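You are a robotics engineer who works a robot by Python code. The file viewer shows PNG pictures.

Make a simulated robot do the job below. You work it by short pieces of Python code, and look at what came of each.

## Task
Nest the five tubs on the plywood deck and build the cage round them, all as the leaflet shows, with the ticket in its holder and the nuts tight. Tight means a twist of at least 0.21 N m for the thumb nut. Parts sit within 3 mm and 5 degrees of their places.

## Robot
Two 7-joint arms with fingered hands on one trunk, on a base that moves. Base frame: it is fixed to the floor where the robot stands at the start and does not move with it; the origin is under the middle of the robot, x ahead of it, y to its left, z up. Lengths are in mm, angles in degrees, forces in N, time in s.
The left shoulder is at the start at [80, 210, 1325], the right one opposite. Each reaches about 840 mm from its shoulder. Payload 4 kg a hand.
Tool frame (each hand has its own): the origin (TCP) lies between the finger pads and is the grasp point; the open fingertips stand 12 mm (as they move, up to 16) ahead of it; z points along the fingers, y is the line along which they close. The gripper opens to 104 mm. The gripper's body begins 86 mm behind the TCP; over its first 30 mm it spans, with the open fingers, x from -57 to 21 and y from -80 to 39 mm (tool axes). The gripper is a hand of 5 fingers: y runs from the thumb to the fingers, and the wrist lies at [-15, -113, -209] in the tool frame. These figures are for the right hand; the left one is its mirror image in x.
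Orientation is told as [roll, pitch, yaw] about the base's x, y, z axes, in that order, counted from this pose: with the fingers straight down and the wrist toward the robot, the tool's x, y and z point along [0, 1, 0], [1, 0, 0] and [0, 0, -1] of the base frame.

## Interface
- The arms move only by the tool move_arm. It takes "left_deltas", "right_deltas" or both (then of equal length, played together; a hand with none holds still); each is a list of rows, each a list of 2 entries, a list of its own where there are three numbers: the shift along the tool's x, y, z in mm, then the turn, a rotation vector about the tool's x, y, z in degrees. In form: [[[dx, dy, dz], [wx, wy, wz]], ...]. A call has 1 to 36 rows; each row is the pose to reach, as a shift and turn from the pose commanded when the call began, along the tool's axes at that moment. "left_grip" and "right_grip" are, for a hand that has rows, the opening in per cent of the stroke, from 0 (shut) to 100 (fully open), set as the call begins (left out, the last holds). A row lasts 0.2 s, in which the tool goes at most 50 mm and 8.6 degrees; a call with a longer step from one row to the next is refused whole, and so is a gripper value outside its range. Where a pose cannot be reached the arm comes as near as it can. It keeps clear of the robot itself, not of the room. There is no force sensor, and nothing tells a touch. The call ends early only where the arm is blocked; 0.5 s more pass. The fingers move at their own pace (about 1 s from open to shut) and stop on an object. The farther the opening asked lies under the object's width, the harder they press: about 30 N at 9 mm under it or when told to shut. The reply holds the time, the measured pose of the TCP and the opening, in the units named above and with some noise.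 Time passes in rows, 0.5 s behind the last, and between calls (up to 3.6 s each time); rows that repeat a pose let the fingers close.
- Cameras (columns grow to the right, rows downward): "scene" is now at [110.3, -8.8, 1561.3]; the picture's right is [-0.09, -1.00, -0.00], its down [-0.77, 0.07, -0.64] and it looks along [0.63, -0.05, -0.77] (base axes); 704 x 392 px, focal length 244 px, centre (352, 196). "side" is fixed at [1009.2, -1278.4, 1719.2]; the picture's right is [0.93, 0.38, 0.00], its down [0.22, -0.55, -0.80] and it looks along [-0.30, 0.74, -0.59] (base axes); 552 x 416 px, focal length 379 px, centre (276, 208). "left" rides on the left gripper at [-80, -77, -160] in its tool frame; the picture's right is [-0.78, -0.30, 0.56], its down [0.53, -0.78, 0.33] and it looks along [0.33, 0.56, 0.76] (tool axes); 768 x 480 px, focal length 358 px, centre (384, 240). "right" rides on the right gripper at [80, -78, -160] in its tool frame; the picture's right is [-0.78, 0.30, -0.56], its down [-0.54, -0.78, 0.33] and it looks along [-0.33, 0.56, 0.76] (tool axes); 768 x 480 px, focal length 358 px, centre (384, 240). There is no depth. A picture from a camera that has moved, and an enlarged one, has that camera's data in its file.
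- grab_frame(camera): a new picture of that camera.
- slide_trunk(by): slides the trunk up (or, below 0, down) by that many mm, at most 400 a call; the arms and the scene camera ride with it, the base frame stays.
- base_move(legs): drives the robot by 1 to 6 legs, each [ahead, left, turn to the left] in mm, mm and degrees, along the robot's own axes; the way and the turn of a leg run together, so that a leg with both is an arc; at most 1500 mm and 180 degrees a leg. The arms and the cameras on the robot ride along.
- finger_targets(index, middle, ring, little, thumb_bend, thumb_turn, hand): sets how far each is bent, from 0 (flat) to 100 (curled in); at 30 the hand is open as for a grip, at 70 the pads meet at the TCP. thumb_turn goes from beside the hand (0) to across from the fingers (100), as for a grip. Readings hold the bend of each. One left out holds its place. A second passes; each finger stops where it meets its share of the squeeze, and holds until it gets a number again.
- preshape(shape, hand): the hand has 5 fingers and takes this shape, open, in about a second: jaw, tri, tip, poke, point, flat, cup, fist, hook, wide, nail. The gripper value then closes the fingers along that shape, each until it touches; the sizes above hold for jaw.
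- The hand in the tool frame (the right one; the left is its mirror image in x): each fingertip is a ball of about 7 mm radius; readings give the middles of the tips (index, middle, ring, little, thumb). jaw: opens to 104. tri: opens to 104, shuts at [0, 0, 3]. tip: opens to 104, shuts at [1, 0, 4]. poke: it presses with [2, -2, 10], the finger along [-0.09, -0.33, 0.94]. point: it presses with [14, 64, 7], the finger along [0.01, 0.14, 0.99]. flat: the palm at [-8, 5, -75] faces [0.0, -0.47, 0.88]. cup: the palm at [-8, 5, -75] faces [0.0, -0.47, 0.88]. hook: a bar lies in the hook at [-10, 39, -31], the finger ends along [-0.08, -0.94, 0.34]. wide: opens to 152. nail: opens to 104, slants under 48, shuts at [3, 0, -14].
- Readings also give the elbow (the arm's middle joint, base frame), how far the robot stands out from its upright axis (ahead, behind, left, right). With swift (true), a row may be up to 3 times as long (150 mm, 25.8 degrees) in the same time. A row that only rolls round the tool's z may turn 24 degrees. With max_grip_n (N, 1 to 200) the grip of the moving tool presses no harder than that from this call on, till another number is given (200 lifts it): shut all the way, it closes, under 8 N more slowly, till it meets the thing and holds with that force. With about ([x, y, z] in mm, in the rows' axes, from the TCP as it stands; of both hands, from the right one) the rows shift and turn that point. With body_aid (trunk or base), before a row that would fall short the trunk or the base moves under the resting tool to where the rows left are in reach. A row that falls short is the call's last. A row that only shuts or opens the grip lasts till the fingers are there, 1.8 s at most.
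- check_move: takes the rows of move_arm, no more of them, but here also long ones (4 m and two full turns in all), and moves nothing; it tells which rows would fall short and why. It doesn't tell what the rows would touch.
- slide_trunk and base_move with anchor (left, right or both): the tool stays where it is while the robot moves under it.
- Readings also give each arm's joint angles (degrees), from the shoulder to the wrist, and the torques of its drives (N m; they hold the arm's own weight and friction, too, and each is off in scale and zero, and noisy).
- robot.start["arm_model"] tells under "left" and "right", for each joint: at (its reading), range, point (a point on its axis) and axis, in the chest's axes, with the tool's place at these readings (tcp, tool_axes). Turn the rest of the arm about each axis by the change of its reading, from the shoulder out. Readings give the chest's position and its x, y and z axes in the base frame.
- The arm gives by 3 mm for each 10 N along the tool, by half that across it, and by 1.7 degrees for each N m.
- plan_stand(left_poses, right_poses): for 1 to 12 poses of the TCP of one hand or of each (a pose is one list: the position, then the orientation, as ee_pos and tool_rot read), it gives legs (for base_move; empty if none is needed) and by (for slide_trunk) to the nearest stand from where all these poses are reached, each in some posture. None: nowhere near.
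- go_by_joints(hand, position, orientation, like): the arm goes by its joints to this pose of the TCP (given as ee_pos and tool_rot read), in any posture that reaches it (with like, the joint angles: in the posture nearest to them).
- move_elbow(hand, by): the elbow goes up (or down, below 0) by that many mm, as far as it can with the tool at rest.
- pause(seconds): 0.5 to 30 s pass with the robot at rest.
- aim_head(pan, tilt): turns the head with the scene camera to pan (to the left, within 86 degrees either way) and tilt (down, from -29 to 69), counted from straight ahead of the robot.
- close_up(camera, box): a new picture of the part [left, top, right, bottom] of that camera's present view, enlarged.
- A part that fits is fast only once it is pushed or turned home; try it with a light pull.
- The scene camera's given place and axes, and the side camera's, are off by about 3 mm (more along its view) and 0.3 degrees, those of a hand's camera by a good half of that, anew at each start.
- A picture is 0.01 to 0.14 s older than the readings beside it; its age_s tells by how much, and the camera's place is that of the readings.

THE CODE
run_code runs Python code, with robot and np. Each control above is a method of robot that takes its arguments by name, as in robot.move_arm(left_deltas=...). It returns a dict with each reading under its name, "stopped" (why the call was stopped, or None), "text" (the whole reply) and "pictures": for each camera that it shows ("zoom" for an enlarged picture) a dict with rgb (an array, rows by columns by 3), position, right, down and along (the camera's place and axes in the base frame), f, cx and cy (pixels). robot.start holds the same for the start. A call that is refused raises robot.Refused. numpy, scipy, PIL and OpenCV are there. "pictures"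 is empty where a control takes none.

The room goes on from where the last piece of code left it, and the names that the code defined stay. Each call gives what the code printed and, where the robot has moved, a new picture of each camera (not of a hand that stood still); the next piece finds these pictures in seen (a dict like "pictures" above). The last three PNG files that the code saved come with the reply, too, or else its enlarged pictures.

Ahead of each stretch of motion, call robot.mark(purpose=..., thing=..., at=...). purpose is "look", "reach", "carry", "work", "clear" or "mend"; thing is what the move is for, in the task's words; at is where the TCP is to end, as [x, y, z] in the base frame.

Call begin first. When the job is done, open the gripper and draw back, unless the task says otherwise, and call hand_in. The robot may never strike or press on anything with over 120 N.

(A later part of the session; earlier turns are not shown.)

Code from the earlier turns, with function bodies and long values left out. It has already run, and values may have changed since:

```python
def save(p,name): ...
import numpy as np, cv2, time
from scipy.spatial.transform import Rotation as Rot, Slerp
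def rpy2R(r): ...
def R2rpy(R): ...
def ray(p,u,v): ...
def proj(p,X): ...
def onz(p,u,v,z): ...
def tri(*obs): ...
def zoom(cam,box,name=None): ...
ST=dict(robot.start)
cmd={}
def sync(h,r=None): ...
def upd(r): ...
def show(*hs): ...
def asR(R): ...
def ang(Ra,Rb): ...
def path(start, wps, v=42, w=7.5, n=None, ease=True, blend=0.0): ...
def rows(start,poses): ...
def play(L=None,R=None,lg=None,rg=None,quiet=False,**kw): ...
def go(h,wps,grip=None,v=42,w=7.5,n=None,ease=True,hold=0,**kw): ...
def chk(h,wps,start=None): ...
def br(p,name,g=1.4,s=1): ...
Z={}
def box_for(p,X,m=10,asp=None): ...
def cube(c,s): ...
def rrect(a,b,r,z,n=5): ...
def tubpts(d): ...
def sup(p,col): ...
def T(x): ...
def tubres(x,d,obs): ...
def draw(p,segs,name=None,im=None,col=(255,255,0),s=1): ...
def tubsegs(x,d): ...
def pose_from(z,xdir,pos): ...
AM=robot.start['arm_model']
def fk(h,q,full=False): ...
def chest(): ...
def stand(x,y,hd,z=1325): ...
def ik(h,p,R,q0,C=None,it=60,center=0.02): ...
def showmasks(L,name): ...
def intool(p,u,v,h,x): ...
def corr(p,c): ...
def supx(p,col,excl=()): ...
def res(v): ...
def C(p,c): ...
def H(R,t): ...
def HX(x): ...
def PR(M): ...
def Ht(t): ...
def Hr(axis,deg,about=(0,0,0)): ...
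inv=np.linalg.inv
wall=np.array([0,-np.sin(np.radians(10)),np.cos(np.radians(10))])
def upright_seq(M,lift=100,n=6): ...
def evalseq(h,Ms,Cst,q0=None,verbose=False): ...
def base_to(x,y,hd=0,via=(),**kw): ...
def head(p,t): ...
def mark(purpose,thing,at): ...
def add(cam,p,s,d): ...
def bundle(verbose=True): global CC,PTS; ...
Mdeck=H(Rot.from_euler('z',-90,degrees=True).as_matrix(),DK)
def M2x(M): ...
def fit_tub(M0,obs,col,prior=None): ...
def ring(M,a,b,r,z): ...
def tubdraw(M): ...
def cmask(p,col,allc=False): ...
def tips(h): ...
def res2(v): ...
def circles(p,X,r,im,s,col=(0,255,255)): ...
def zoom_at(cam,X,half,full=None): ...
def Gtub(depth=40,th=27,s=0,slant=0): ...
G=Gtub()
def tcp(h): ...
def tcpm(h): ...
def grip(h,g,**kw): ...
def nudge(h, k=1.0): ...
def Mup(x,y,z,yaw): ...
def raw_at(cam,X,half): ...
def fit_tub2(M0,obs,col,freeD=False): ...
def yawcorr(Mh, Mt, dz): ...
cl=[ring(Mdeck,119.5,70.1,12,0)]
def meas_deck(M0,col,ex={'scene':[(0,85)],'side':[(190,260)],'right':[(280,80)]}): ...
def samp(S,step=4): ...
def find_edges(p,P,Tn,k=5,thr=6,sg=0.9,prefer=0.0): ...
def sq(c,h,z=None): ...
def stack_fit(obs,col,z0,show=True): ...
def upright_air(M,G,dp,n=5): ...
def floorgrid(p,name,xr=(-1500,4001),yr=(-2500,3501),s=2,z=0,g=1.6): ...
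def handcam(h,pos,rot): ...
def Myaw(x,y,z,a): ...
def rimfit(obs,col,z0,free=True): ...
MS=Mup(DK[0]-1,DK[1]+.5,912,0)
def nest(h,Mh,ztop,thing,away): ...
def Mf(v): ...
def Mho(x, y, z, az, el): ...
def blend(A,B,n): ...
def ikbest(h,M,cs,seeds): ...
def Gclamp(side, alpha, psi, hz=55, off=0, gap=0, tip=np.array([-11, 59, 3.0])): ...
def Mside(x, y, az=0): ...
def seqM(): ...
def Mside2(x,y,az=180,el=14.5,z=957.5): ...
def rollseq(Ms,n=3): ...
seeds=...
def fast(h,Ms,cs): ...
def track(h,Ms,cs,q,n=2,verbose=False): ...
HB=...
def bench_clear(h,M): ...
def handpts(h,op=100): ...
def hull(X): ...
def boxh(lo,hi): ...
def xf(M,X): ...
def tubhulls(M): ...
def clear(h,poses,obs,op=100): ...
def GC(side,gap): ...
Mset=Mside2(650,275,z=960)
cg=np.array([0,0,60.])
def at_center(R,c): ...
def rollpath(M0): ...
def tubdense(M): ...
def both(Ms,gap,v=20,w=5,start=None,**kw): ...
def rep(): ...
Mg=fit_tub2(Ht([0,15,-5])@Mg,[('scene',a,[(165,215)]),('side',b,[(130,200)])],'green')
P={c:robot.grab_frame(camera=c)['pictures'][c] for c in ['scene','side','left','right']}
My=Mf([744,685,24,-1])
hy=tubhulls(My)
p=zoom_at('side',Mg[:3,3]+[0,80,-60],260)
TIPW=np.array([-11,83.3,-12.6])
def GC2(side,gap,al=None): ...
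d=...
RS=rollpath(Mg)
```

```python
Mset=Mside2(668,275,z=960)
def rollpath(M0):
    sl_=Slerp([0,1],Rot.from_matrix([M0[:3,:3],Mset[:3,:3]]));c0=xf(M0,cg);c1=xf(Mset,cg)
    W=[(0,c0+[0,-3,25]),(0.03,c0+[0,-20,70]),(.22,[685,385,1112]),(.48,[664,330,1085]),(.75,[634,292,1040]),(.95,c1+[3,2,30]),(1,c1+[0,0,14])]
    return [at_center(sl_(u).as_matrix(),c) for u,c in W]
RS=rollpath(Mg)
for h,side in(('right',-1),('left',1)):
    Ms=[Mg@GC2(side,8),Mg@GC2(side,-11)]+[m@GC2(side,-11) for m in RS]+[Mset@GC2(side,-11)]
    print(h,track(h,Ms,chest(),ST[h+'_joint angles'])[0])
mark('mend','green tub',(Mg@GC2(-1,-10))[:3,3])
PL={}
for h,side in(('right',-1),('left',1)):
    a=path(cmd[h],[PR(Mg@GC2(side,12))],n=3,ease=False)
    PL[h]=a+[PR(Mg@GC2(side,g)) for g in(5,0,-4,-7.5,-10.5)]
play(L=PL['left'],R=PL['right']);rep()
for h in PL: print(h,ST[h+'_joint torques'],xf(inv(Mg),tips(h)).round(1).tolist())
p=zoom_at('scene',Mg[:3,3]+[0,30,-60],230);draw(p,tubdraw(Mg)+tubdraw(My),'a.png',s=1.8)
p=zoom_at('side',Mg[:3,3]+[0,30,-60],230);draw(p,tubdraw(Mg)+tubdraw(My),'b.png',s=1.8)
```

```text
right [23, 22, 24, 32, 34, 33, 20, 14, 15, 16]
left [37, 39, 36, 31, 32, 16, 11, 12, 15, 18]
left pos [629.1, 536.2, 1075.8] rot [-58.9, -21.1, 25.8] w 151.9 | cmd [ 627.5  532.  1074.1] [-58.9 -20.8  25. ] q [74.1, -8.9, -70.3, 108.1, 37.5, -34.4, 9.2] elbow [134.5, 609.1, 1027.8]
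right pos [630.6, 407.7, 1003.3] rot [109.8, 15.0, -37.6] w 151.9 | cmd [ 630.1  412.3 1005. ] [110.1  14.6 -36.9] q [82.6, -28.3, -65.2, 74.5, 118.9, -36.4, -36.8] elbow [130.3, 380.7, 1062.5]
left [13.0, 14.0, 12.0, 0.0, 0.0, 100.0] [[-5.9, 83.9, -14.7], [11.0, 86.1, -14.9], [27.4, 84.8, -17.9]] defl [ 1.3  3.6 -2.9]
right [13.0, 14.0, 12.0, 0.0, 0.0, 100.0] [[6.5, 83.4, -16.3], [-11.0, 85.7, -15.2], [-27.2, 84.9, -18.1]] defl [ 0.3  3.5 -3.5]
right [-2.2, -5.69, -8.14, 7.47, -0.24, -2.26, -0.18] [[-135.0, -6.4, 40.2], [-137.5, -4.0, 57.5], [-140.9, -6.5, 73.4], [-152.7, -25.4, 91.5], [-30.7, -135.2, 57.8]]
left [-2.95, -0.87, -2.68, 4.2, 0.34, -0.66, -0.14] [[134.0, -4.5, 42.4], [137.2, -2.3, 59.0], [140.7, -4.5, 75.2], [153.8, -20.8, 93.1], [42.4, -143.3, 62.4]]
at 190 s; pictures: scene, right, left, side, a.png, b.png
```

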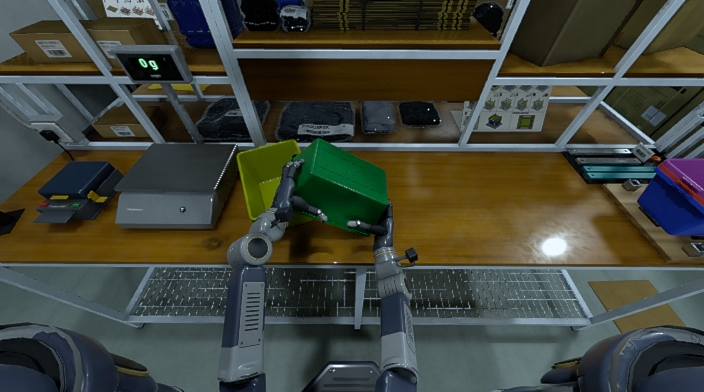

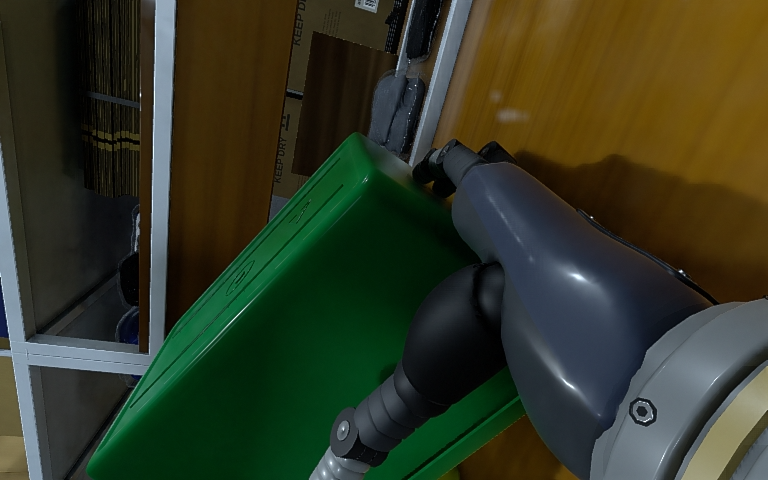

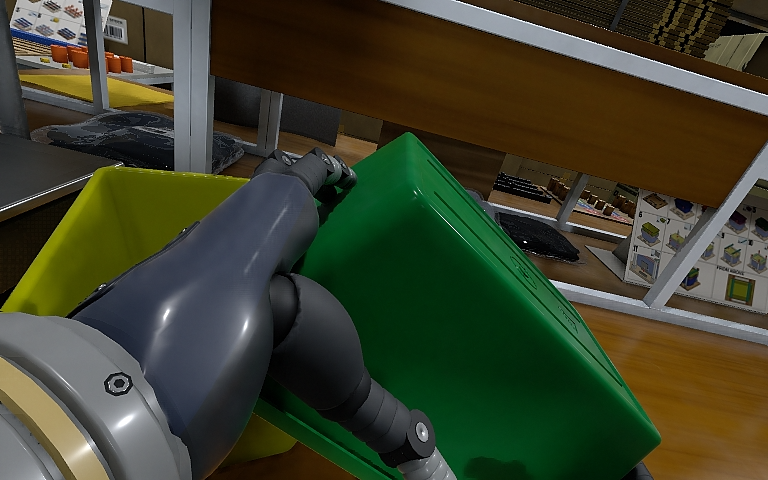

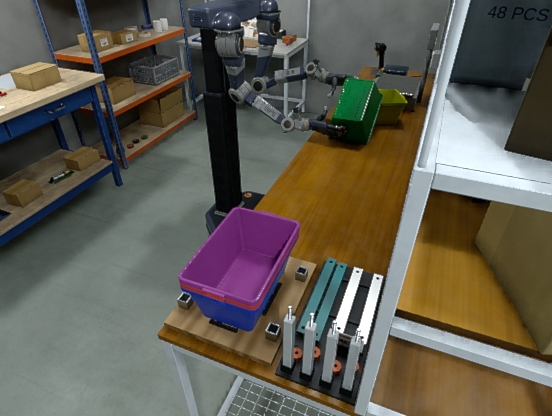

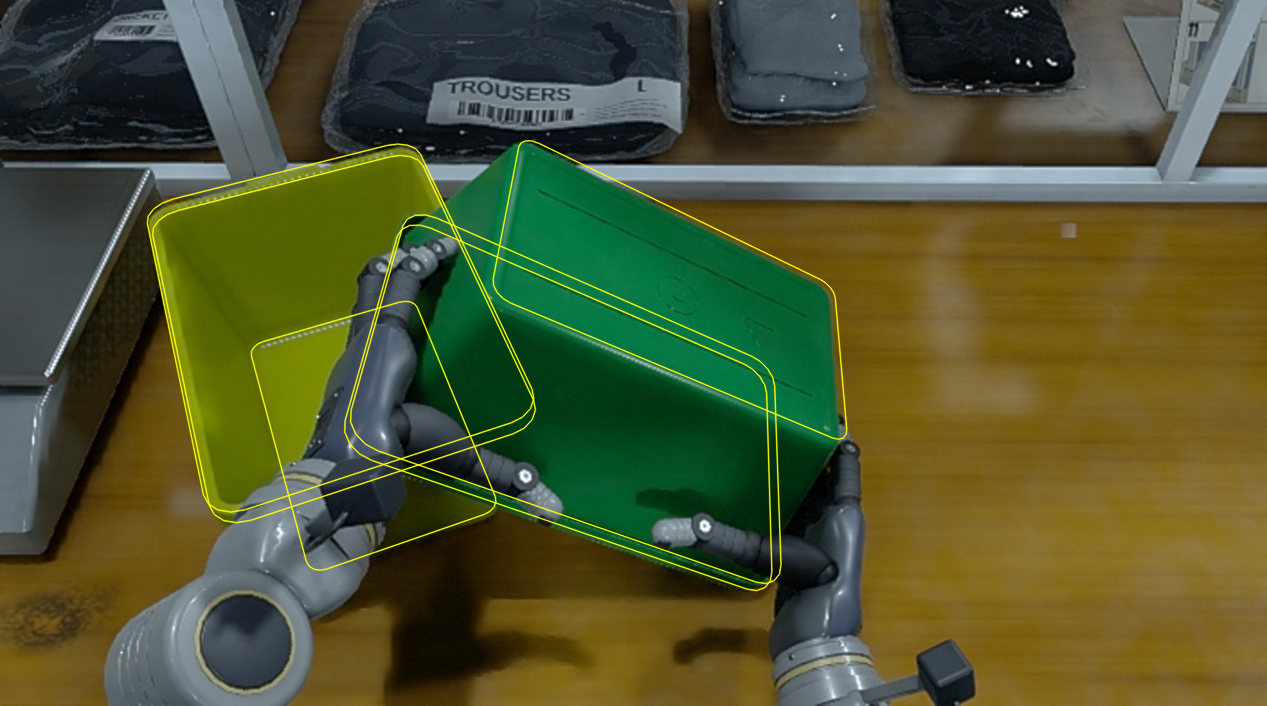

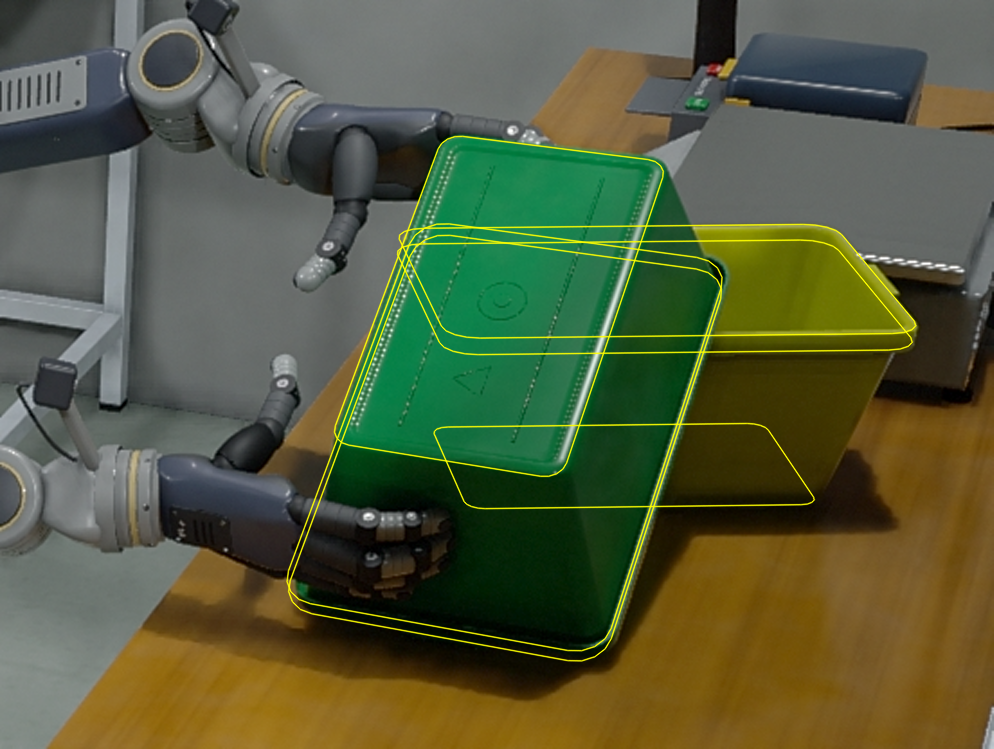

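```python
GAP=-12.5
mark('carry','green tub',(Mset@GC2(-1,GAP))[:3,3])
M1=Ht([0,-3,28])@Mg
both([M1],GAP,v=8,start=Mg);rep()
for h in PL: print(h,ST[h+'_joint torques'],xf(inv(M1),tips(h)).round(1).tolist())
p=zoom_at('scene',Mg[:3,3]+[0,30,-60],230);draw(p,tubdraw(M1)+tubdraw(My),'a.png',s=1.5)
p=zoom_at('side',Mg[:3,3]+[0,30,-60],230);draw(p,tubdraw(M1)+tubdraw(My),'b.png',s=1.5)
```

```text
left pos [629.8, 532.5, 1104.0] rot [-59.0, -21.2, 26.2] w 151.9 | cmd [ 627.5  527.5 1100.8] [-58.9 -20.8  25. ] q [79.5, -0.9, -82.6, 111.7, 25.7, -34.3, 29.1] elbow [152.6, 651.7, 1023.5]
right pos [631.5, 405.3, 1030.2] rot [109.5, 15.3, -38.3] w 151.9 | cmd [ 630.2  411.2 1033.7] [110.1  14.6 -36.9] q [77.9, -27.9, -65.0, 81.2, 117.4, -30.2, -32.2] elbow [120.7, 375.4, 1061.9]
left [15.0, 16.0, 13.0, 0.0, 0.0, 100.0] [[-6.0, 82.4, -13.6], [10.7, 83.7, -13.7], [27.3, 82.6, -17.8]] defl [ 0.6  5.1 -3.8]
right [15.0, 15.0, 13.0, 0.0, 0.0, 100.0] [[5.7, 81.8, -14.6], [-10.8, 83.8, -14.5], [-27.9, 82.9, -16.7]] defl [-0.8  5.3 -4.4]
right [-4.1, -5.67, -11.14, 8.62, -0.4, -3.13, -0.22] [[-133.5, -6.6, 42.4], [-136.5, -5.0, 58.7], [-139.4, -7.2, 75.6], [-153.2, -25.6, 92.7], [-29.8, -133.8, 59.1]]
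left [-4.13, -0.75, -3.72, 3.94, 0.8, -0.63, -0.23] [[132.2, -4.8, 42.1], [134.8, -3.3, 58.6], [139.3, -6.0, 74.9], [153.6, -20.7, 92.7], [41.4, -142.4, 61.8]]
at 191 s; pictures: scene, right, left, side, a.png, b.png
```

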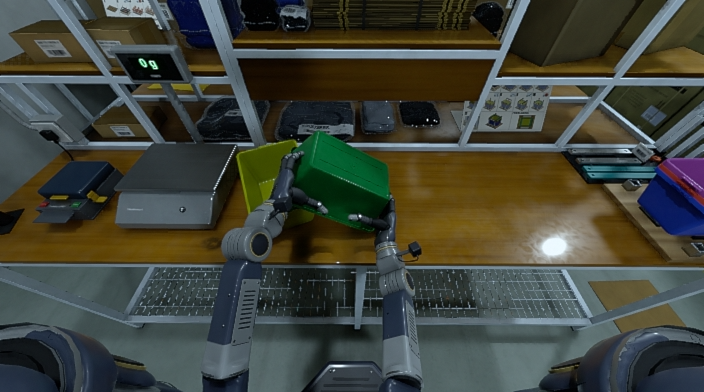

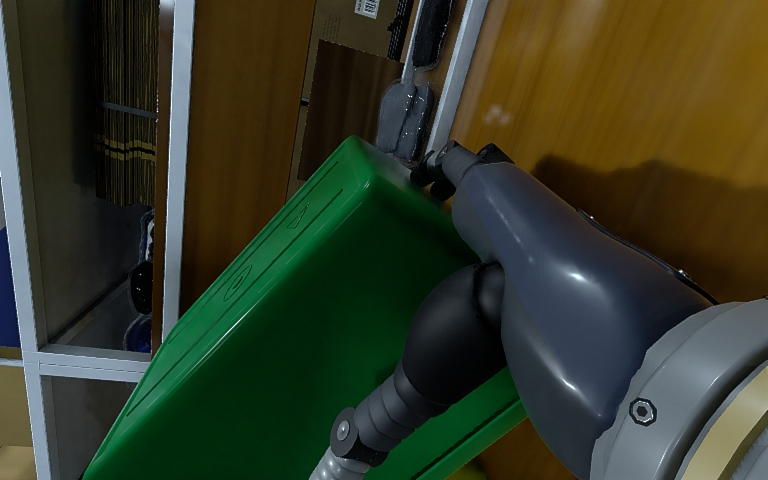

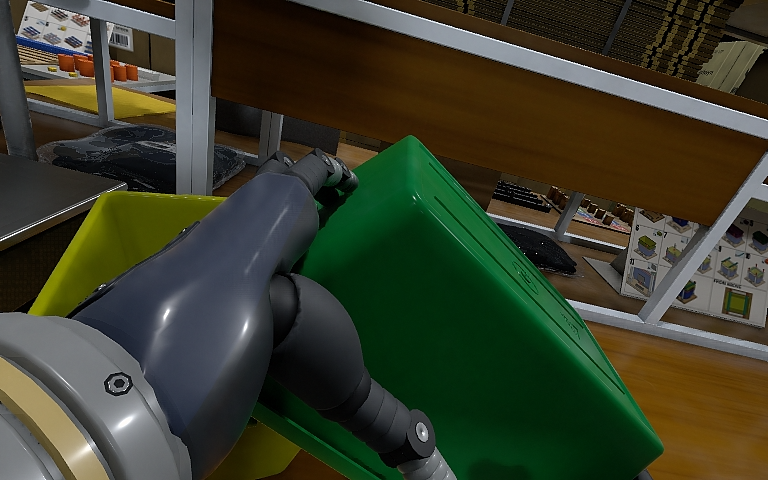

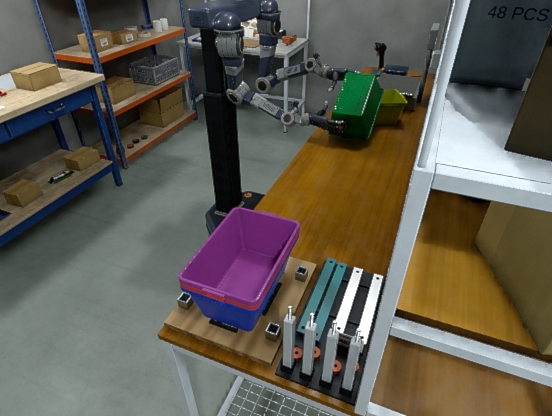

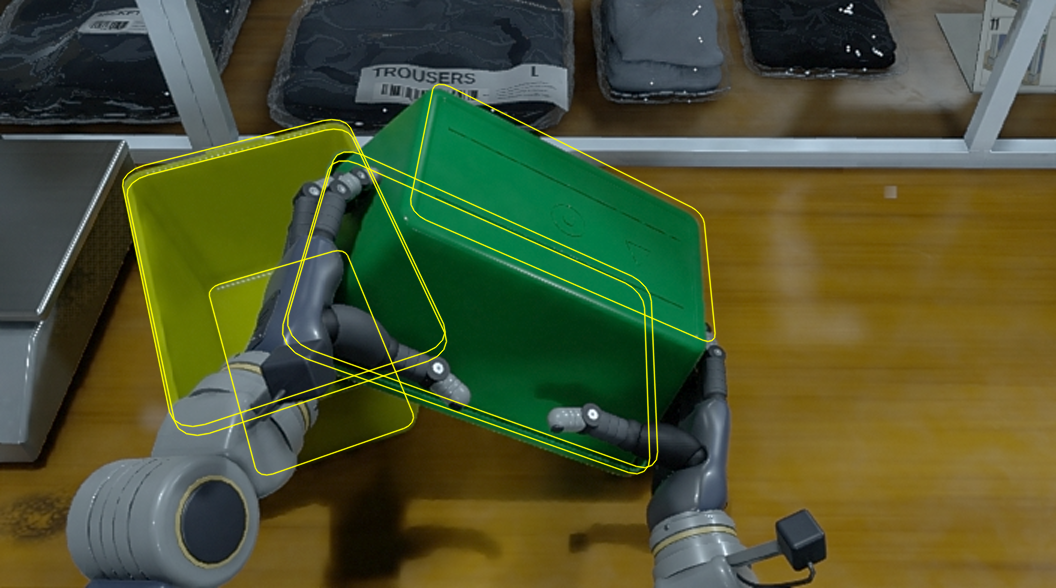

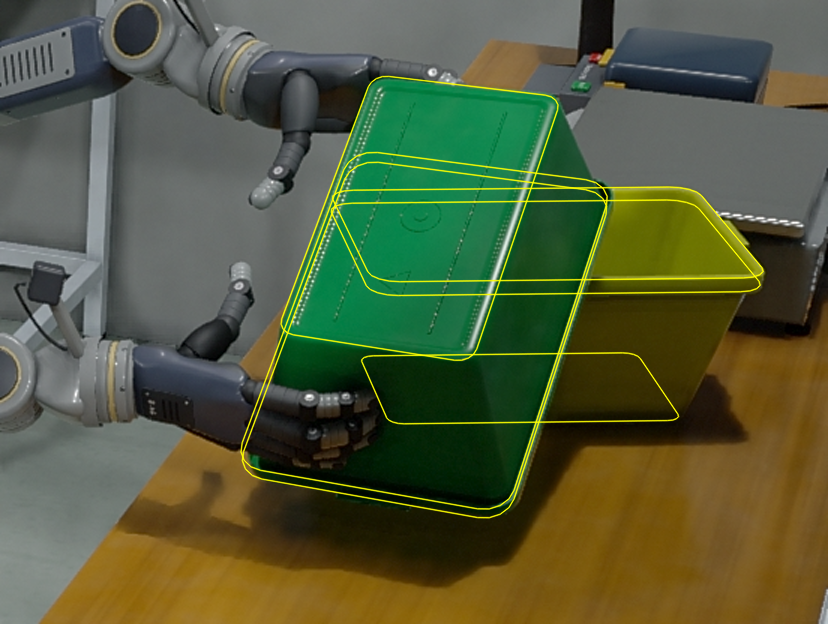

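```python
print(type(tubdense))
Xd=tubdense if isinstance(tubdense,np.ndarray) else tubdense()
d=[H(R,p) for p,R in path(PR(M1),[PR(m) for m in RS[1:]],v=20,w=5)]
cl=[]
for m in d:
    W=xf(m,Xd);cl.append((round(min(((W@e[:,:3].T+e[:,3]).max(1)).min() for e in hy)),round(W[:,2].min()-891)))
print(len(d),cl)
if min(c[0] for c in cl[3:])>3:
    both(RS[1:],GAP,start=M1);rep()
    M2=RS[-1]
    p=zoom_at('scene',xf(M2,cg),230);draw(p,tubdraw(M2),'a.png',s=1.5)
    p=zoom_at('side',xf(M2,cg),230);draw(p,tubdraw(M2),'b.png',s=1.5)
```

```text
<class 'function'>
Traceback (most recent call last):
  File "code92", line 3, in <module>
    Xd=tubdense if isinstance(tubdense,np.ndarray) else tubdense()
                                                        ~~~~~~~~^^
TypeError: tubdense() missing 1 required positional argument: 'M'
at 191 s; pictures: none, as the robot has not moved
```

```python
d=[H(R,p) for p,R in path(PR(M1),[PR(m) for m in RS[1:]],v=20,w=5)]
cl=[]
for m in d:
    W=tubdense(m);cl.append((round(min(((W@e[:,:3].T+e[:,3]).max(1)).min() for e in hy)),round(W[:,2].min()-891)))
print(len(d),cl)
if min(c[0] for c in cl[3:])>3:
    both(RS[1:],GAP,start=M1);rep()
    M2=RS[-1]
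    p=zoom_at('scene',xf(M2,cg),230);draw(p,tubdraw(M2),'a.png',s=1.5)
    p=zoom_at('side',xf(M2,cg),230);draw(p,tubdraw(M2),'b.png',s=1.5)
```

```text
25 [(30, 40), (40, 58), (49, 70), (46, 67), (46, 65), (45, 64), (42, 64), (37, 56), (28, 50), (26, 45), (26, 41), (28, 39), (34, 36), (39, 31), (45, 27), (55, 24), (66, 22), (77, 21), (91, 21), (103, 20), (109, 20), (114, 20), (117, 20), (121, 16), (122, 14)]
left pos [630.0, 351.3, 1052.3] rot [22.3, 54.8, 102.3] w 151.6 | cmd [ 630.5  344.8 1053.3] [ 22.9  56.4 103.2] q [-12.6, 62.5, -23.1, 44.8, 45.1, -106.1, 121.6] elbow [418.9, 606.6, 1168.7]
right pos [631.6, 202.4, 1045.7] rot [-23.1, 49.8, -102.0] w 151.3 | cmd [ 630.7  210.7 1047.6] [ -23.4   51.2 -102.4] q [36.3, 71.6, -65.0, 50.2, 76.5, -109.3, 97.7] elbow [385.5, 52.2, 1221.2]
left [14.0, 16.0, 13.0, 0.0, 0.0, 100.0] [[-6.3, 83.3, -13.6], [10.6, 82.8, -14.7], [27.9, 83.4, -16.7]] defl [ 1.   4.3 -4.8]
right [14.0, 16.0, 13.0, 0.0, 0.0, 100.0] [[5.7, 83.7, -14.7], [-11.7, 82.9, -12.7], [-27.9, 82.9, -16.7]] defl [ 0.4  6.4 -5.6]
at 197 s; pictures: scene, right, left, side, a.png, b.png
```

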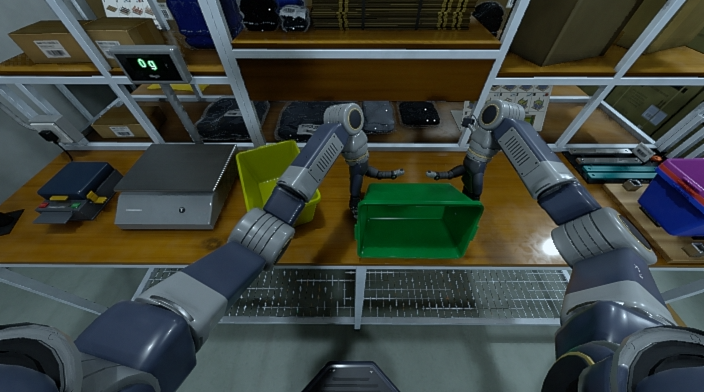

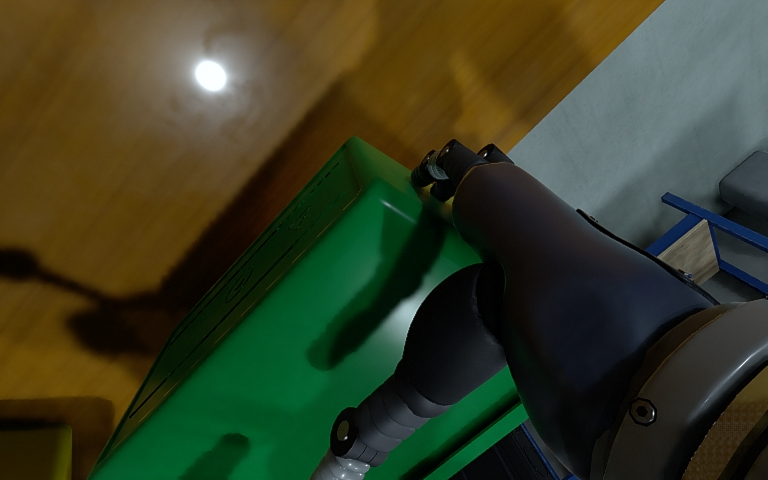

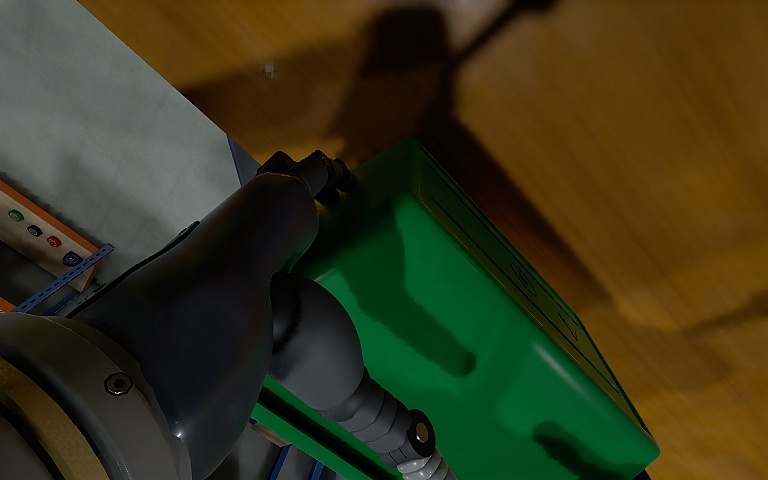

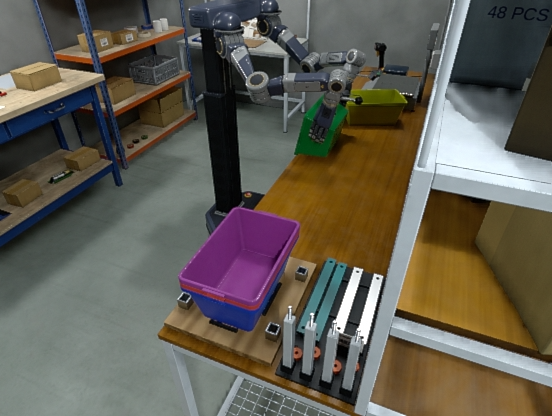

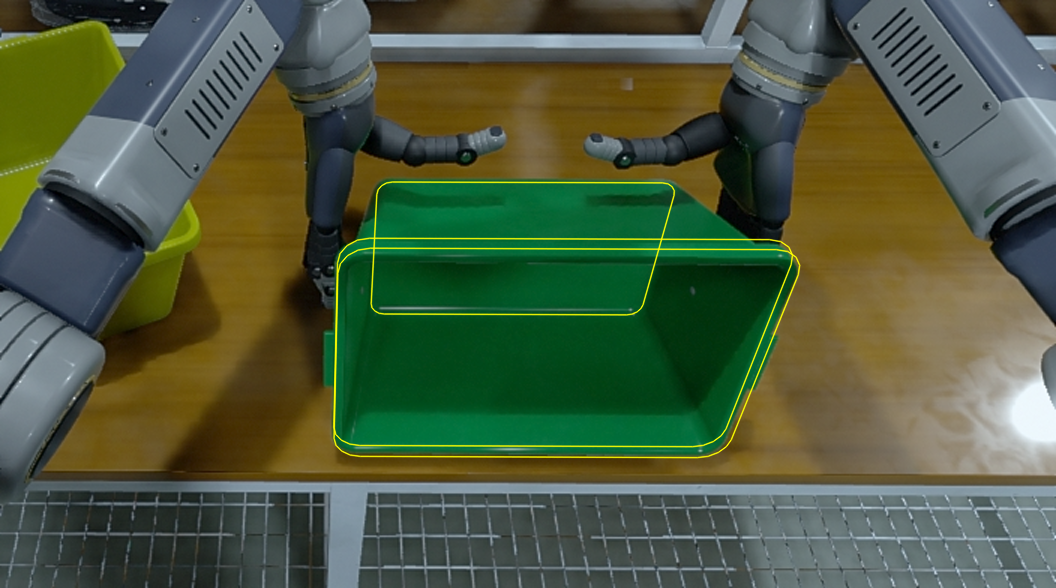

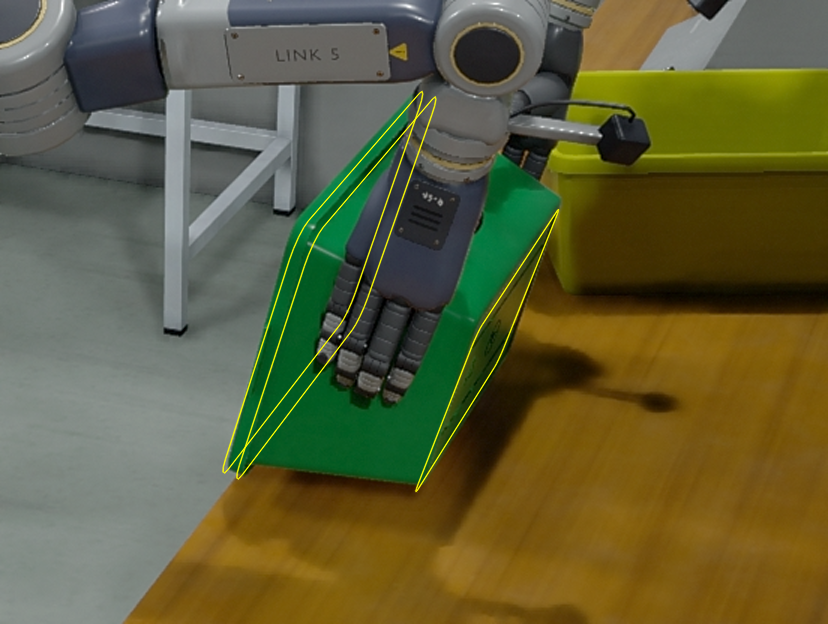

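```python
print(AM['right']['range']);print(MS,Mdeck,wall,G)
cs=chest()
for az in(180,190,200,210):
  for sl in (0,15,-15):
    M=Mside2(668,275,az=az,z=960);Gs=Gtub(slant=sl)
    for h in('right',):
        q,ep,er,m,pts=ik(h,*PR(M@Gs),[30,30,-40,60,30,-90,130],cs,it=80,center=.05)
        q2,ep2,er2,m2,pts2=ik(h,*PR(M@Gs),[20,30,-20,60,0,-80,-110],cs,it=80,center=.05)
        print(az,sl,h,(M@Gs)[:3,3],R2rpy((M@Gs)[:3,:3]),'sup',q,round(ep,1),round(er,1),round(m),'| pro',q2,round(ep2,1),round(m2))
Z['y_scene']=zoom_at('scene',[720,800,960],260);br(Z['y_scene'],'a.png',1.4,1.8)
Z['y_side']=zoom_at('side',[720,800,960],260);br(Z['y_side'],'b.png',1.4,1.8)
```

```text
[[-107.0, 107.0], [-66.0, 124.0], [-147.0, 147.0], [2.0, 147.0], [-164.0, 164.0], [-115.0, 115.0], [-172.0, 172.0]]
[[   0.     1.     0.   661.5]
 [  -1.     0.    -0.  -650.7]
 [  -0.     0.     1.   912. ]
 [   0.     0.     0.     1. ]] [[   0.     1.     0.   662.5]
 [  -1.     0.    -0.  -651.2]
 [  -0.     0.     1.   909.5]
 [   0.     0.     0.     1. ]] [ 0.  -0.2  1. ] [[ -1.    0.    0.    0. ]
 [  0.    0.8   0.6 -88.5]
 [  0.    0.6  -0.8  95.4]
 [  0.    0.    0.    1. ]]
180 0 right [ 597.8  275.  1069.6] [ -0.   38.5 180. ] sup [-54.   88.9  93.   91.7 -87.8 -85.8 142.2] 0.0 0.0 29 | pro [  37.6   88.9  -92.9   91.6   87.5  -86.2 -125.8] 0.0 29
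180 15 right [ 597.9  275.7 1069.5] [  7.9  39.  171.3] sup [-57.1  85.5  90.   88.1 -90.7 -85.8 162.8] 0.0 0.0 9 | pro [  30.8   90.9  -95.7   88.    87.   -89.4 -109.1] 0.0 26
180 -15 right [ 597.9  274.3 1069.5] [  -7.9   39.  -171.3] sup [  -5.5   28.4    3.6  100.8    6.  -114.   171. ] 34.5 14.0 1 | pro [  43.3   86.   -90.3   92.3   89.7  -84.4 -144.8] 0.0 27
190 0 right [ 598.9  262.8 1069.6] [  -0.    38.5 -170. ] sup [-51.6  88.9  92.9  92.5 -87.5 -86.1 128.9] 0.0 0.0 29 | pro [  40.9   89.   -93.    92.4   87.8  -85.8 -138.3] 0.0 29
190 15 right [ 598.8  263.5 1069.5] [   7.9   39.  -178.7] sup [-56.   85.6  90.4  90.8 -89.6 -84.5 149. ] 0.0 0.0 23 | pro [  34.6   91.1  -95.8   90.8   85.9  -88.3 -120.1] 0.0 27
190 -15 right [ 599.1  262.1 1069.5] [  -7.9   39.  -161.3] sup [  33.2   42.2  -39.8   93.2   41.2 -114.   171. ] 27.1 11.4 1 | pro [  45.5   86.   -90.2   91.1   90.9  -85.5 -158.2] 0.0 14
200 0 right [ 602.   251.  1069.6] [  -0.    38.5 -160. ] sup [  26.8   36.2  -33.3   97.8   25.4 -114.   171. ] 30.6 12.6 1 | pro [  43.6   89.   -93.1   92.2   88.2  -85.6 -151.4] 0.0 21
200 15 right [ 601.9  251.7 1069.5] [   7.9   39.  -168.7] sup [-54.1  85.5  90.4  92.5 -88.2 -83.8 135.3] 0.0 0.0 31 | pro [  38.2   91.1  -95.8   92.5   85.   -87.1 -131.9] 0.0 28
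200 -15 right [ 602.4  250.4 1069.5] [  -7.9   39.  -151.3] sup [  38.9   54.4  -52.5   87.9   55.9 -114.   171. ] 12.8 5.6 1 | pro [  46.9   84.6  -88.6   89.2   90.   -88.2 -171. ] 0.8 1
210 0 right [ 607.2  239.9 1069.6] [   0.    38.5 -150. ] sup [  38.    51.   -50.8   91.1   46.2 -114.   171. ] 17.5 7.4 1 | pro [  45.7   89.   -93.1   90.8   88.6  -85.5 -164.9] 0.0 7
210 15 right [ 606.9  240.5 1069.5] [   7.9   39.  -158.7] sup [  11.7   30.8  -19.3  100.     5.  -114.   171. ] 29.4 11.9 1 | pro [  41.5   91.2  -95.9   93.1   84.5  -85.7 -144.4] 0.0 28
210 -15 right [ 607.6  239.3 1069.5] [  -7.9   39.  -141.3] sup [  42.9   65.6  -65.7   85.6   68.9 -108.9  171. ] 0.0 0.0 1 | pro [  56.5   92.9  -97.6   89.6   97.4  -81.2 -171. ] 72.4 1
at 197 s; pictures: a.png, b.png
```

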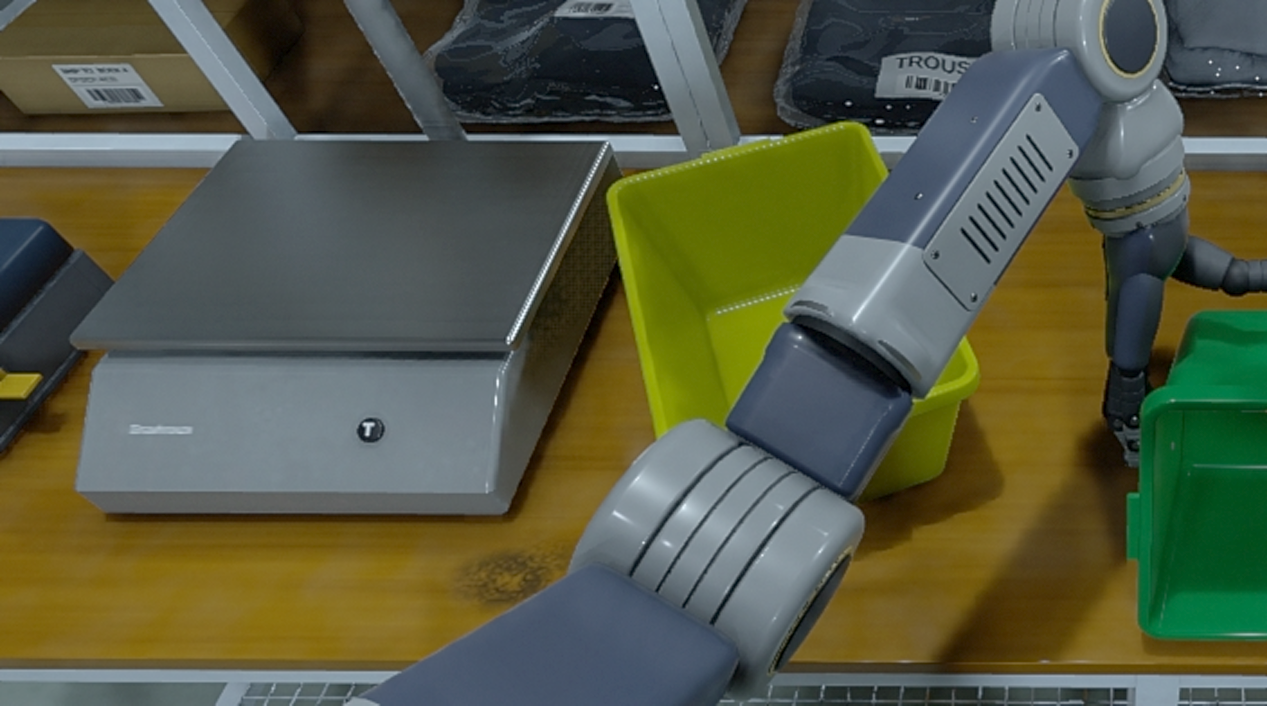

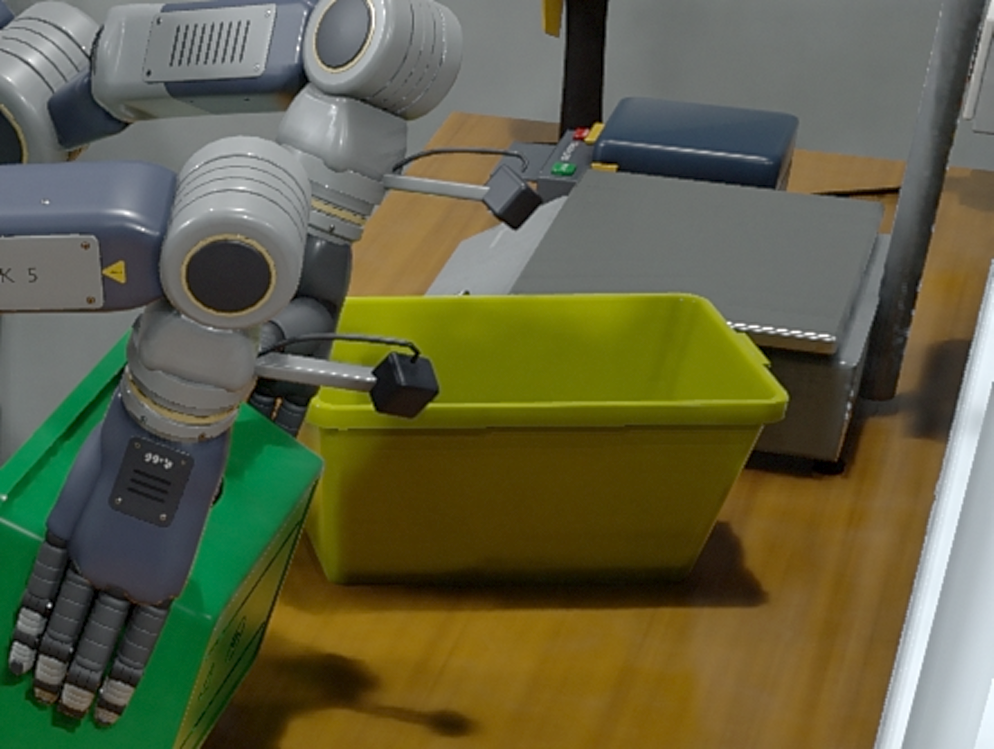

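```python
a,b=Z['y_scene'],Z['y_side'];s=1.8
for (u1,v1),(u2,v2) in [((611,141),(836,340)),((240,140),(884,203)),((72,342),(587,171))]:
    print(tri((a,u1/s,v1/s),(b,u2/s,v2/s)))
X,_=tri((a,611/s,141/s),(b,836/s,340/s));print(onz(a,515/s,347/s,X[2]),onz(a,505/s,514/s,895))
from itertools import product
def ygr(sl=0,s=0,th=27): return My@Gtub(slant=sl,s=s,th=th)
print('yellow -y wall normal',-My[:3,1])
MyL=My@Hr([0,0,1],180)
print(MyL@G)
res=[]
for (x,y,hd) in product((88,140),(445,550,650,750),(0,-15)):
    cs=stand(x,y,hd);o=[]
    for az,yy in((180,275),(190,240)):
        M=Mside2(668,yy,az=az,z=960)
        q=np.array(ST['right_joint angles']);per,q=track('right',[tcp('right'),M@Ht(wall*60)@G,M@G],cs,q,n=5)
        o.append((per[1:],q.round().tolist()))
    l=ikbest('left',MyL@G,cs,seeds['left'])
    print(x,y,hd,o,'| L',round(l[0]),l[1].round())
```

```text
(array([933.5, 875. , 990.3]), [1.6, 1.6])
(array([ 935. , 1192. ,  990.6]), [3.0, 3.0])
(array([ 708.8, 1195. ,  987.7]), [3.4, 3.4])
[699.2 870.6 990.3] [620.5 890.2 895. ]
yellow -y wall normal [ 0.4 -0.9 -0. ]
[[  0.9   0.3   0.2 708. ]
 [  0.4  -0.7  -0.5 765.9]
 [  0.    0.6  -0.8 987.4]
 [  0.    0.    0.    1. ]]
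88 445 0 [([-266, 15], [-53.0, 88.0, 93.0, 91.0, -87.0, -86.0, 142.0]), ([-302, -287], [4.0, 29.0, -4.0, 100.0, 3.0, -114.0, 171.0])] | L -26 [  35.   66.  -39.    3.  110.  -91. -114.]
88 445 -15 [([-223, 14], [-61.0, 87.0, 91.0, 75.0, -86.0, -87.0, 151.0]), ([-266, 1], [-55.0, 85.0, 89.0, 77.0, -84.0, -89.0, 133.0])] | L 16 [  61.   59.  -43.   18.  110.  -94. -109.]
88 550 0 [([-302, 10], [-38.0, 88.0, 92.0, 91.0, -86.0, -87.0, 127.0]), ([-199, -190], [49.0, 47.0, -45.0, 90.0, 39.0, -114.0, 171.0])] | L 32 [ 37.  52. -45.  34. 110. -77. -98.]
88 550 -15 [([-122, 13], [-48.0, 87.0, 90.0, 76.0, -86.0, -88.0, 137.0]), ([-180, -165], [18.0, 53.0, -33.0, 75.0, 31.0, -114.0, 171.0])] | L 35 [ 65.  46. -49.  48. 108. -80. -94.]
88 650 0 [([-220, -208], [49.0, 46.0, -37.0, 87.0, 32.0, -114.0, 171.0]), ([-39, -32], [58.0, 60.0, -53.0, 78.0, 50.0, -113.0, 171.0])] | L 45 [ 33.  46. -48.  47. 108. -64. -90.]
88 650 -15 [([-203, -185], [17.0, 52.0, -23.0, 71.0, 21.0, -114.0, 171.0]), ([-25, -12], [31.0, 63.0, -46.0, 65.0, 44.0, -110.0, 169.0])] | L 46 [ 61.  39. -54.  61. 104. -67. -86.]
88 750 0 [([-60, -49], [57.0, 59.0, -44.0, 72.0, 42.0, -114.0, 170.0]), ([-74, 10], [69.0, 81.0, -80.0, 62.0, 78.0, -93.0, 162.0])] | L 50 [ 23.  43. -49.  52. 105. -52. -85.]
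88 750 -15 [([-140, -28], [28.0, 62.0, -31.0, 58.0, 30.0, -112.0, 166.0]), ([-161, 11], [41.0, 80.0, -74.0, 48.0, 73.0, -94.0, 159.0])] | L 56 [ 51.  35. -54.  67.  99. -55. -79.]
140 445 0 [([-385, -376], [33.0, 123.0, -146.0, 97.0, 163.0, -37.0, 171.0]), ([-264, -258], [36.0, 123.0, -144.0, 94.0, 153.0, -45.0, 171.0])] | L 27 [  53.   69. -107.   29.   -9.   80.   65.]
140 445 -15 [([-269, 15], [-69.0, 88.0, 93.0, 89.0, -87.0, -86.0, 145.0]), ([-302, 1], [-62.0, 87.0, 91.0, 91.0, -86.0, -88.0, 126.0])] | L 28 [  79.   70. -111.   40.  -10.   80.   63.]
140 550 0 [([-272, -265], [43.0, 123.0, -146.0, 92.0, 156.0, -45.0, 171.0]), ([-138, -135], [53.0, 123.0, -137.0, 94.0, 140.0, -49.0, 171.0])] | L 39 [ 50.  44. -53.  52. 109. -76. -92.]
140 550 -15 [([-170, 14], [-55.0, 88.0, 93.0, 90.0, -87.0, -87.0, 129.0]), ([-216, -206], [31.0, 46.0, -42.0, 90.0, 36.0, -114.0, 171.0])] | L 30 [ 77.  38. -54.  62. 104. -82. -90.]
140 650 0 [([-231, -223], [65.0, 41.0, -48.0, 100.0, 39.0, -114.0, 171.0]), ([-53, -50], [70.0, 58.0, -59.0, 90.0, 54.0, -114.0, 171.0])] | L 52 [ 45.  38. -57.  63. 105. -63. -85.]
140 650 -15 [([-237, -224], [30.0, 44.0, -33.0, 88.0, 29.0, -114.0, 171.0]), ([-61, -53], [41.0, 59.0, -51.0, 79.0, 48.0, -114.0, 171.0])] | L 37 [ 70.  28. -53.  74.  95. -73. -82.]
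140 750 0 [([-73, -67], [70.0, 58.0, -53.0, 83.0, 50.0, -114.0, 171.0]), ([9, 8], [79.0, 83.0, -85.0, 74.0, 82.0, -91.0, 164.0])] | L 64 [ 34.  36. -58.  67. 100. -50. -78.]
140 750 -15 [([-82, -71], [41.0, 59.0, -44.0, 72.0, 42.0, -114.0, 171.0]), ([-60, 7], [53.0, 82.0, -82.0, 63.0, 80.0, -92.0, 164.0])] | L 43 [ 64.  27. -63.  80.  92. -56. -75.]
at 197 s; pictures: none, as the robot has not moved
```

```python
def Grev(th=14,depth=40,s=0,slant=0): return Gtub(depth=depth,th=th,s=s,slant=slant)@Hr([0,0,1],180)
GR=Grev()
cs=chest();Mgs=Mset.copy()
print('green grasp',(Mgs@GR)[:3,3],R2rpy((Mgs@GR)[:3,:3]))
up=[Ht(np.array([30,0,0])*u+[0,0,20+60*u])@Hr([0,1,0],75.5*u,(Mgs@GR)[:3,3])@Mgs for u in(.25,.5,.75,1)]
print(up[-1])
per,q=track('right',[tcp('right'),Mgs@Ht(wall*60)@GR,Mgs@GR]+[m@GR for m in up],cs,np.array(ST['right_joint angles']),n=4,verbose=True);print(per)
print('yellow',(MyL@GR)[:3,3],R2rpy((MyL@GR)[:3,:3]))
per,ql=track('left',[tcp('left'),MyL@Ht(wall*70)@GR,MyL@GR,Ht([-30,0,120])@MyL@GR],cs,np.array(ST['left_joint angles']),n=4,verbose=True);print(per)
MSr=MS@Hr([0,0,1],180)
for (x,y,z) in((190,-651,1465),(160,-651,1465),(150,-500,1465),(150,-800,1465)):
    c2=stand(x,y,0,z)
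    for h,q0 in(('right',q),('left',[20,50,-40,80,40,-80,0])):
        print(x,y,z,h,track(h,[Ht([-20,0,200])@MSr@GR,Ht([0,0,190])@MSr@GR,Ht([0,0,120])@MSr@GR,Ht([0,0,70])@MSr@GR],c2,ik(h,*PR(Ht([-20,0,200])@MSr@GR),q0,c2)[0]))
```

```text
green grasp [ 597.3  275.  1069.1] [  0.  -51.5  -0. ]
[[   0.    -1.     0.   539.4]
 [   1.     0.     0.   275. ]
 [  -0.     0.     1.  1053.4]
 [   0.     0.     0.     1. ]]
[ 630.7  210.7 1047.6] [  37.1   74.1  -71.7   50.    84.3 -105.7   98.6] elbow [ 388.7   46.4 1235.7] wrist [ 680.6  114.7 1260.1] 9
[ 542.7  275.  1094. ] [  64.4   67.5 -140.   126.5  -52.1  -82.2  110. ] elbow [ 281.9  -26.3 1223.3] wrist [ 308.3  260.  1135.3] 7
[ 597.3  275.  1069.1] [  72.1   53.7 -128.5  115.2  -54.6  -61.9  102.4] elbow [ 232.8   -7.2 1156.1] wrist [ 362.9  260.  1110.4] 10
[ 604.8  275.  1104.1] [  64.5   57.5 -102.8  123.4   -7.1  -65.5   70.6] elbow [ 263.4   -4.5 1166.5] wrist [ 396.4  260.1 1219.1] 24
[ 612.3  275.  1119.1] [ 52.5  67.3 -82.3 116.1  29.3 -78.4  57.6] elbow [ 323.3    3.7 1205.5] wrist [ 452.4  260.  1295.3] 24
[ 619.8  275.  1134.1] [ 44.3  82.5 -77.3  99.8  59.1 -84.1  52.1] elbow [ 370.    13.1 1280. ] wrist [ 525.5  260.  1352.6] 31
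[ 627.3  275.  1149.1] [ 35.3  92.7 -80.3  77.6  81.7 -90.4  41.8] elbow [ 404.8   45.2 1334.2] wrist [ 608.7  260.  1386.4] 25
[9, 7, 10, 24, 24, 31, 25]
yellow [708.2 765.3 987.7] [ -0.  24. 114.]
[ 630.5  344.8 1053.3] [ -11.7   63.   -26.    43.9   49.1 -104.   122.2] elbow [ 427.1  610.7 1171.5] wrist [ 672.8  460.3 1257.6] 11
[ 703.3  776.4 1056.7] [  31.3   75.6  -63.    46.5   49.5 -105.4  121.2] elbow [ 408.8  819.5 1240.2] wrist [ 697.2  753.4 1294. ] 3
[708.2 765.3 987.7] [ 29.7  72.8 -73.5  41.6  55.6 -94.9 123.7] elbow [ 409.7  812.3 1229.5] wrist [ 702.1  742.3 1225.1] 12
[ 678.2  765.3 1107.7] [  38.1   88.5  -82.    56.9   74.5 -104.4  130.6] elbow [ 395.3  855.3 1312.9] wrist [ 672.1  742.3 1345.1] 11
[11, 3, 12, 11]
190 -651 1465 right ([31, 32, 36, 41], array([  4.4,  69.6, -86.8,  52. ,  61.8, -71.7,  51.1]))
190 -651 1465 left ([16, 20, 27, 35], array([  3. ,  64.3, -75.1,  51.6,  51.3, -76.3,  48.1]))
160 -651 1465 right ([32, 33, 37, 39], array([ -0.5,  70.1, -82.6,  40.8,  62.4, -70.3,  44. ]))
160 -651 1465 left ([19, 21, 29, 37], array([ -2.7,  64.7, -66.2,  40.3,  47.7, -75. ,  40.6]))
150 -500 1465 right ([33, 34, 38, 43], array([ 21.7,  68.8, -84.6,  50.9,  63.4, -69.7,  31.6]))
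150 -500 1465 left ([9, -28, -48, -75], array([-33.8,  74.3, -40.4,   3. ,  31.3, -62.3,  39.1]))
150 -800 1465 right ([12, -21, -40, -68], array([-33. ,  74.9, -69.7,   3. ,  60.5, -62. ,  39.2]))
150 -800 1465 left ([18, 22, 29, 37], array([ 19.9,  63.4, -72.3,  50.8,  52.4, -74.6,  29. ]))
at 197 s; pictures: none, as the robot has not moved
```

```python
WK=104/152.
def rpath(M,start):
    Rg=(M@GR)[:3,:3];R0=start[1];sl_=Slerp([0,1],Rot.from_matrix([R0,Rg]));pre=(M@Ht(wall*62)@GR)[:3,3]
    return [(np.array([575,135,1062.]),sl_(.3).as_matrix()),(np.array([520,150,1082.]),sl_(.6).as_matrix()),(np.array([515,215,1096.]),sl_(.85).as_matrix()),(pre,Rg),PR(M@GR)]
out=PR(Ht([0,-18,10])@Mset@GC2(-1,25))
print(out[0])
W=[PR(Mset@GC2(-1,GAP)),out]+rpath(Mset,out)
chk('right',W+[PR(m@GR) for m in up])
hg=tubhulls(Mset)
ps=path(out,rpath(Mset,out)[:-1])
print([clear('right',[p],{'g':hg},op=65)['g'][0] for p in ps])
print([clear('right',[p],{'g':hg},op=100)['g'][0] for p in ps])
outL=PR(Ht([0,18,10])@Mset@GC2(1,25))
WL=[PR(Mset@GC2(1,GAP)),outL,(np.array([650,440,1130.]),None),PR(MyL@Ht(wall*110)@GR),PR(MyL@GR),PR(Ht([-30,0,60])@MyL@GR)]
chk('left',WL)
```

```text
[ 637.6  155.8 1041.8]
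every row is in reach
right fingertips at the last pose, as now bent (base frame): [[709.0, 281.0, 1129.0], [709.0, 264.0, 1127.0], [711.0, 247.0, 1131.0], [714.0, 229.0, 1152.0], [557.0, 275.0, 1197.0]]
[np.float64(7.6), np.float64(7.0), np.float64(1.3), np.float64(-4.8), np.float64(-12.7), np.float64(-0.0), np.float64(9.8), np.float64(6.6), np.float64(-2.9), np.float64(-8.8), np.float64(-1.5), np.float64(2.5), np.float64(5.3), np.float64(8.5), np.float64(12.3), np.float64(15.4), np.float64(17.2), np.float64(23.1), np.float64(25.0)]
[np.float64(19.9), np.float64(18.7), np.float64(11.3), np.float64(-4.7), np.float64(-5.5), np.float64(6.2), np.float64(16.5), np.float64(18.5), np.float64(9.6), np.float64(4.0), np.float64(1.9), np.float64(-0.7), np.float64(1.6), np.float64(7.1), np.float64(16.1), np.float64(25.0), np.float64(32.8), np.float64(39.6), np.float64(39.4)]
every row is in reach
left fingertips at the last pose, as now bent (base frame): [[651.0, 842.0, 1026.0], [635.0, 836.0, 1025.0], [619.0, 830.0, 1028.0], [602.0, 825.0, 1049.0], [708.0, 701.0, 1095.0]]
at 197 s; pictures: scene, side
```

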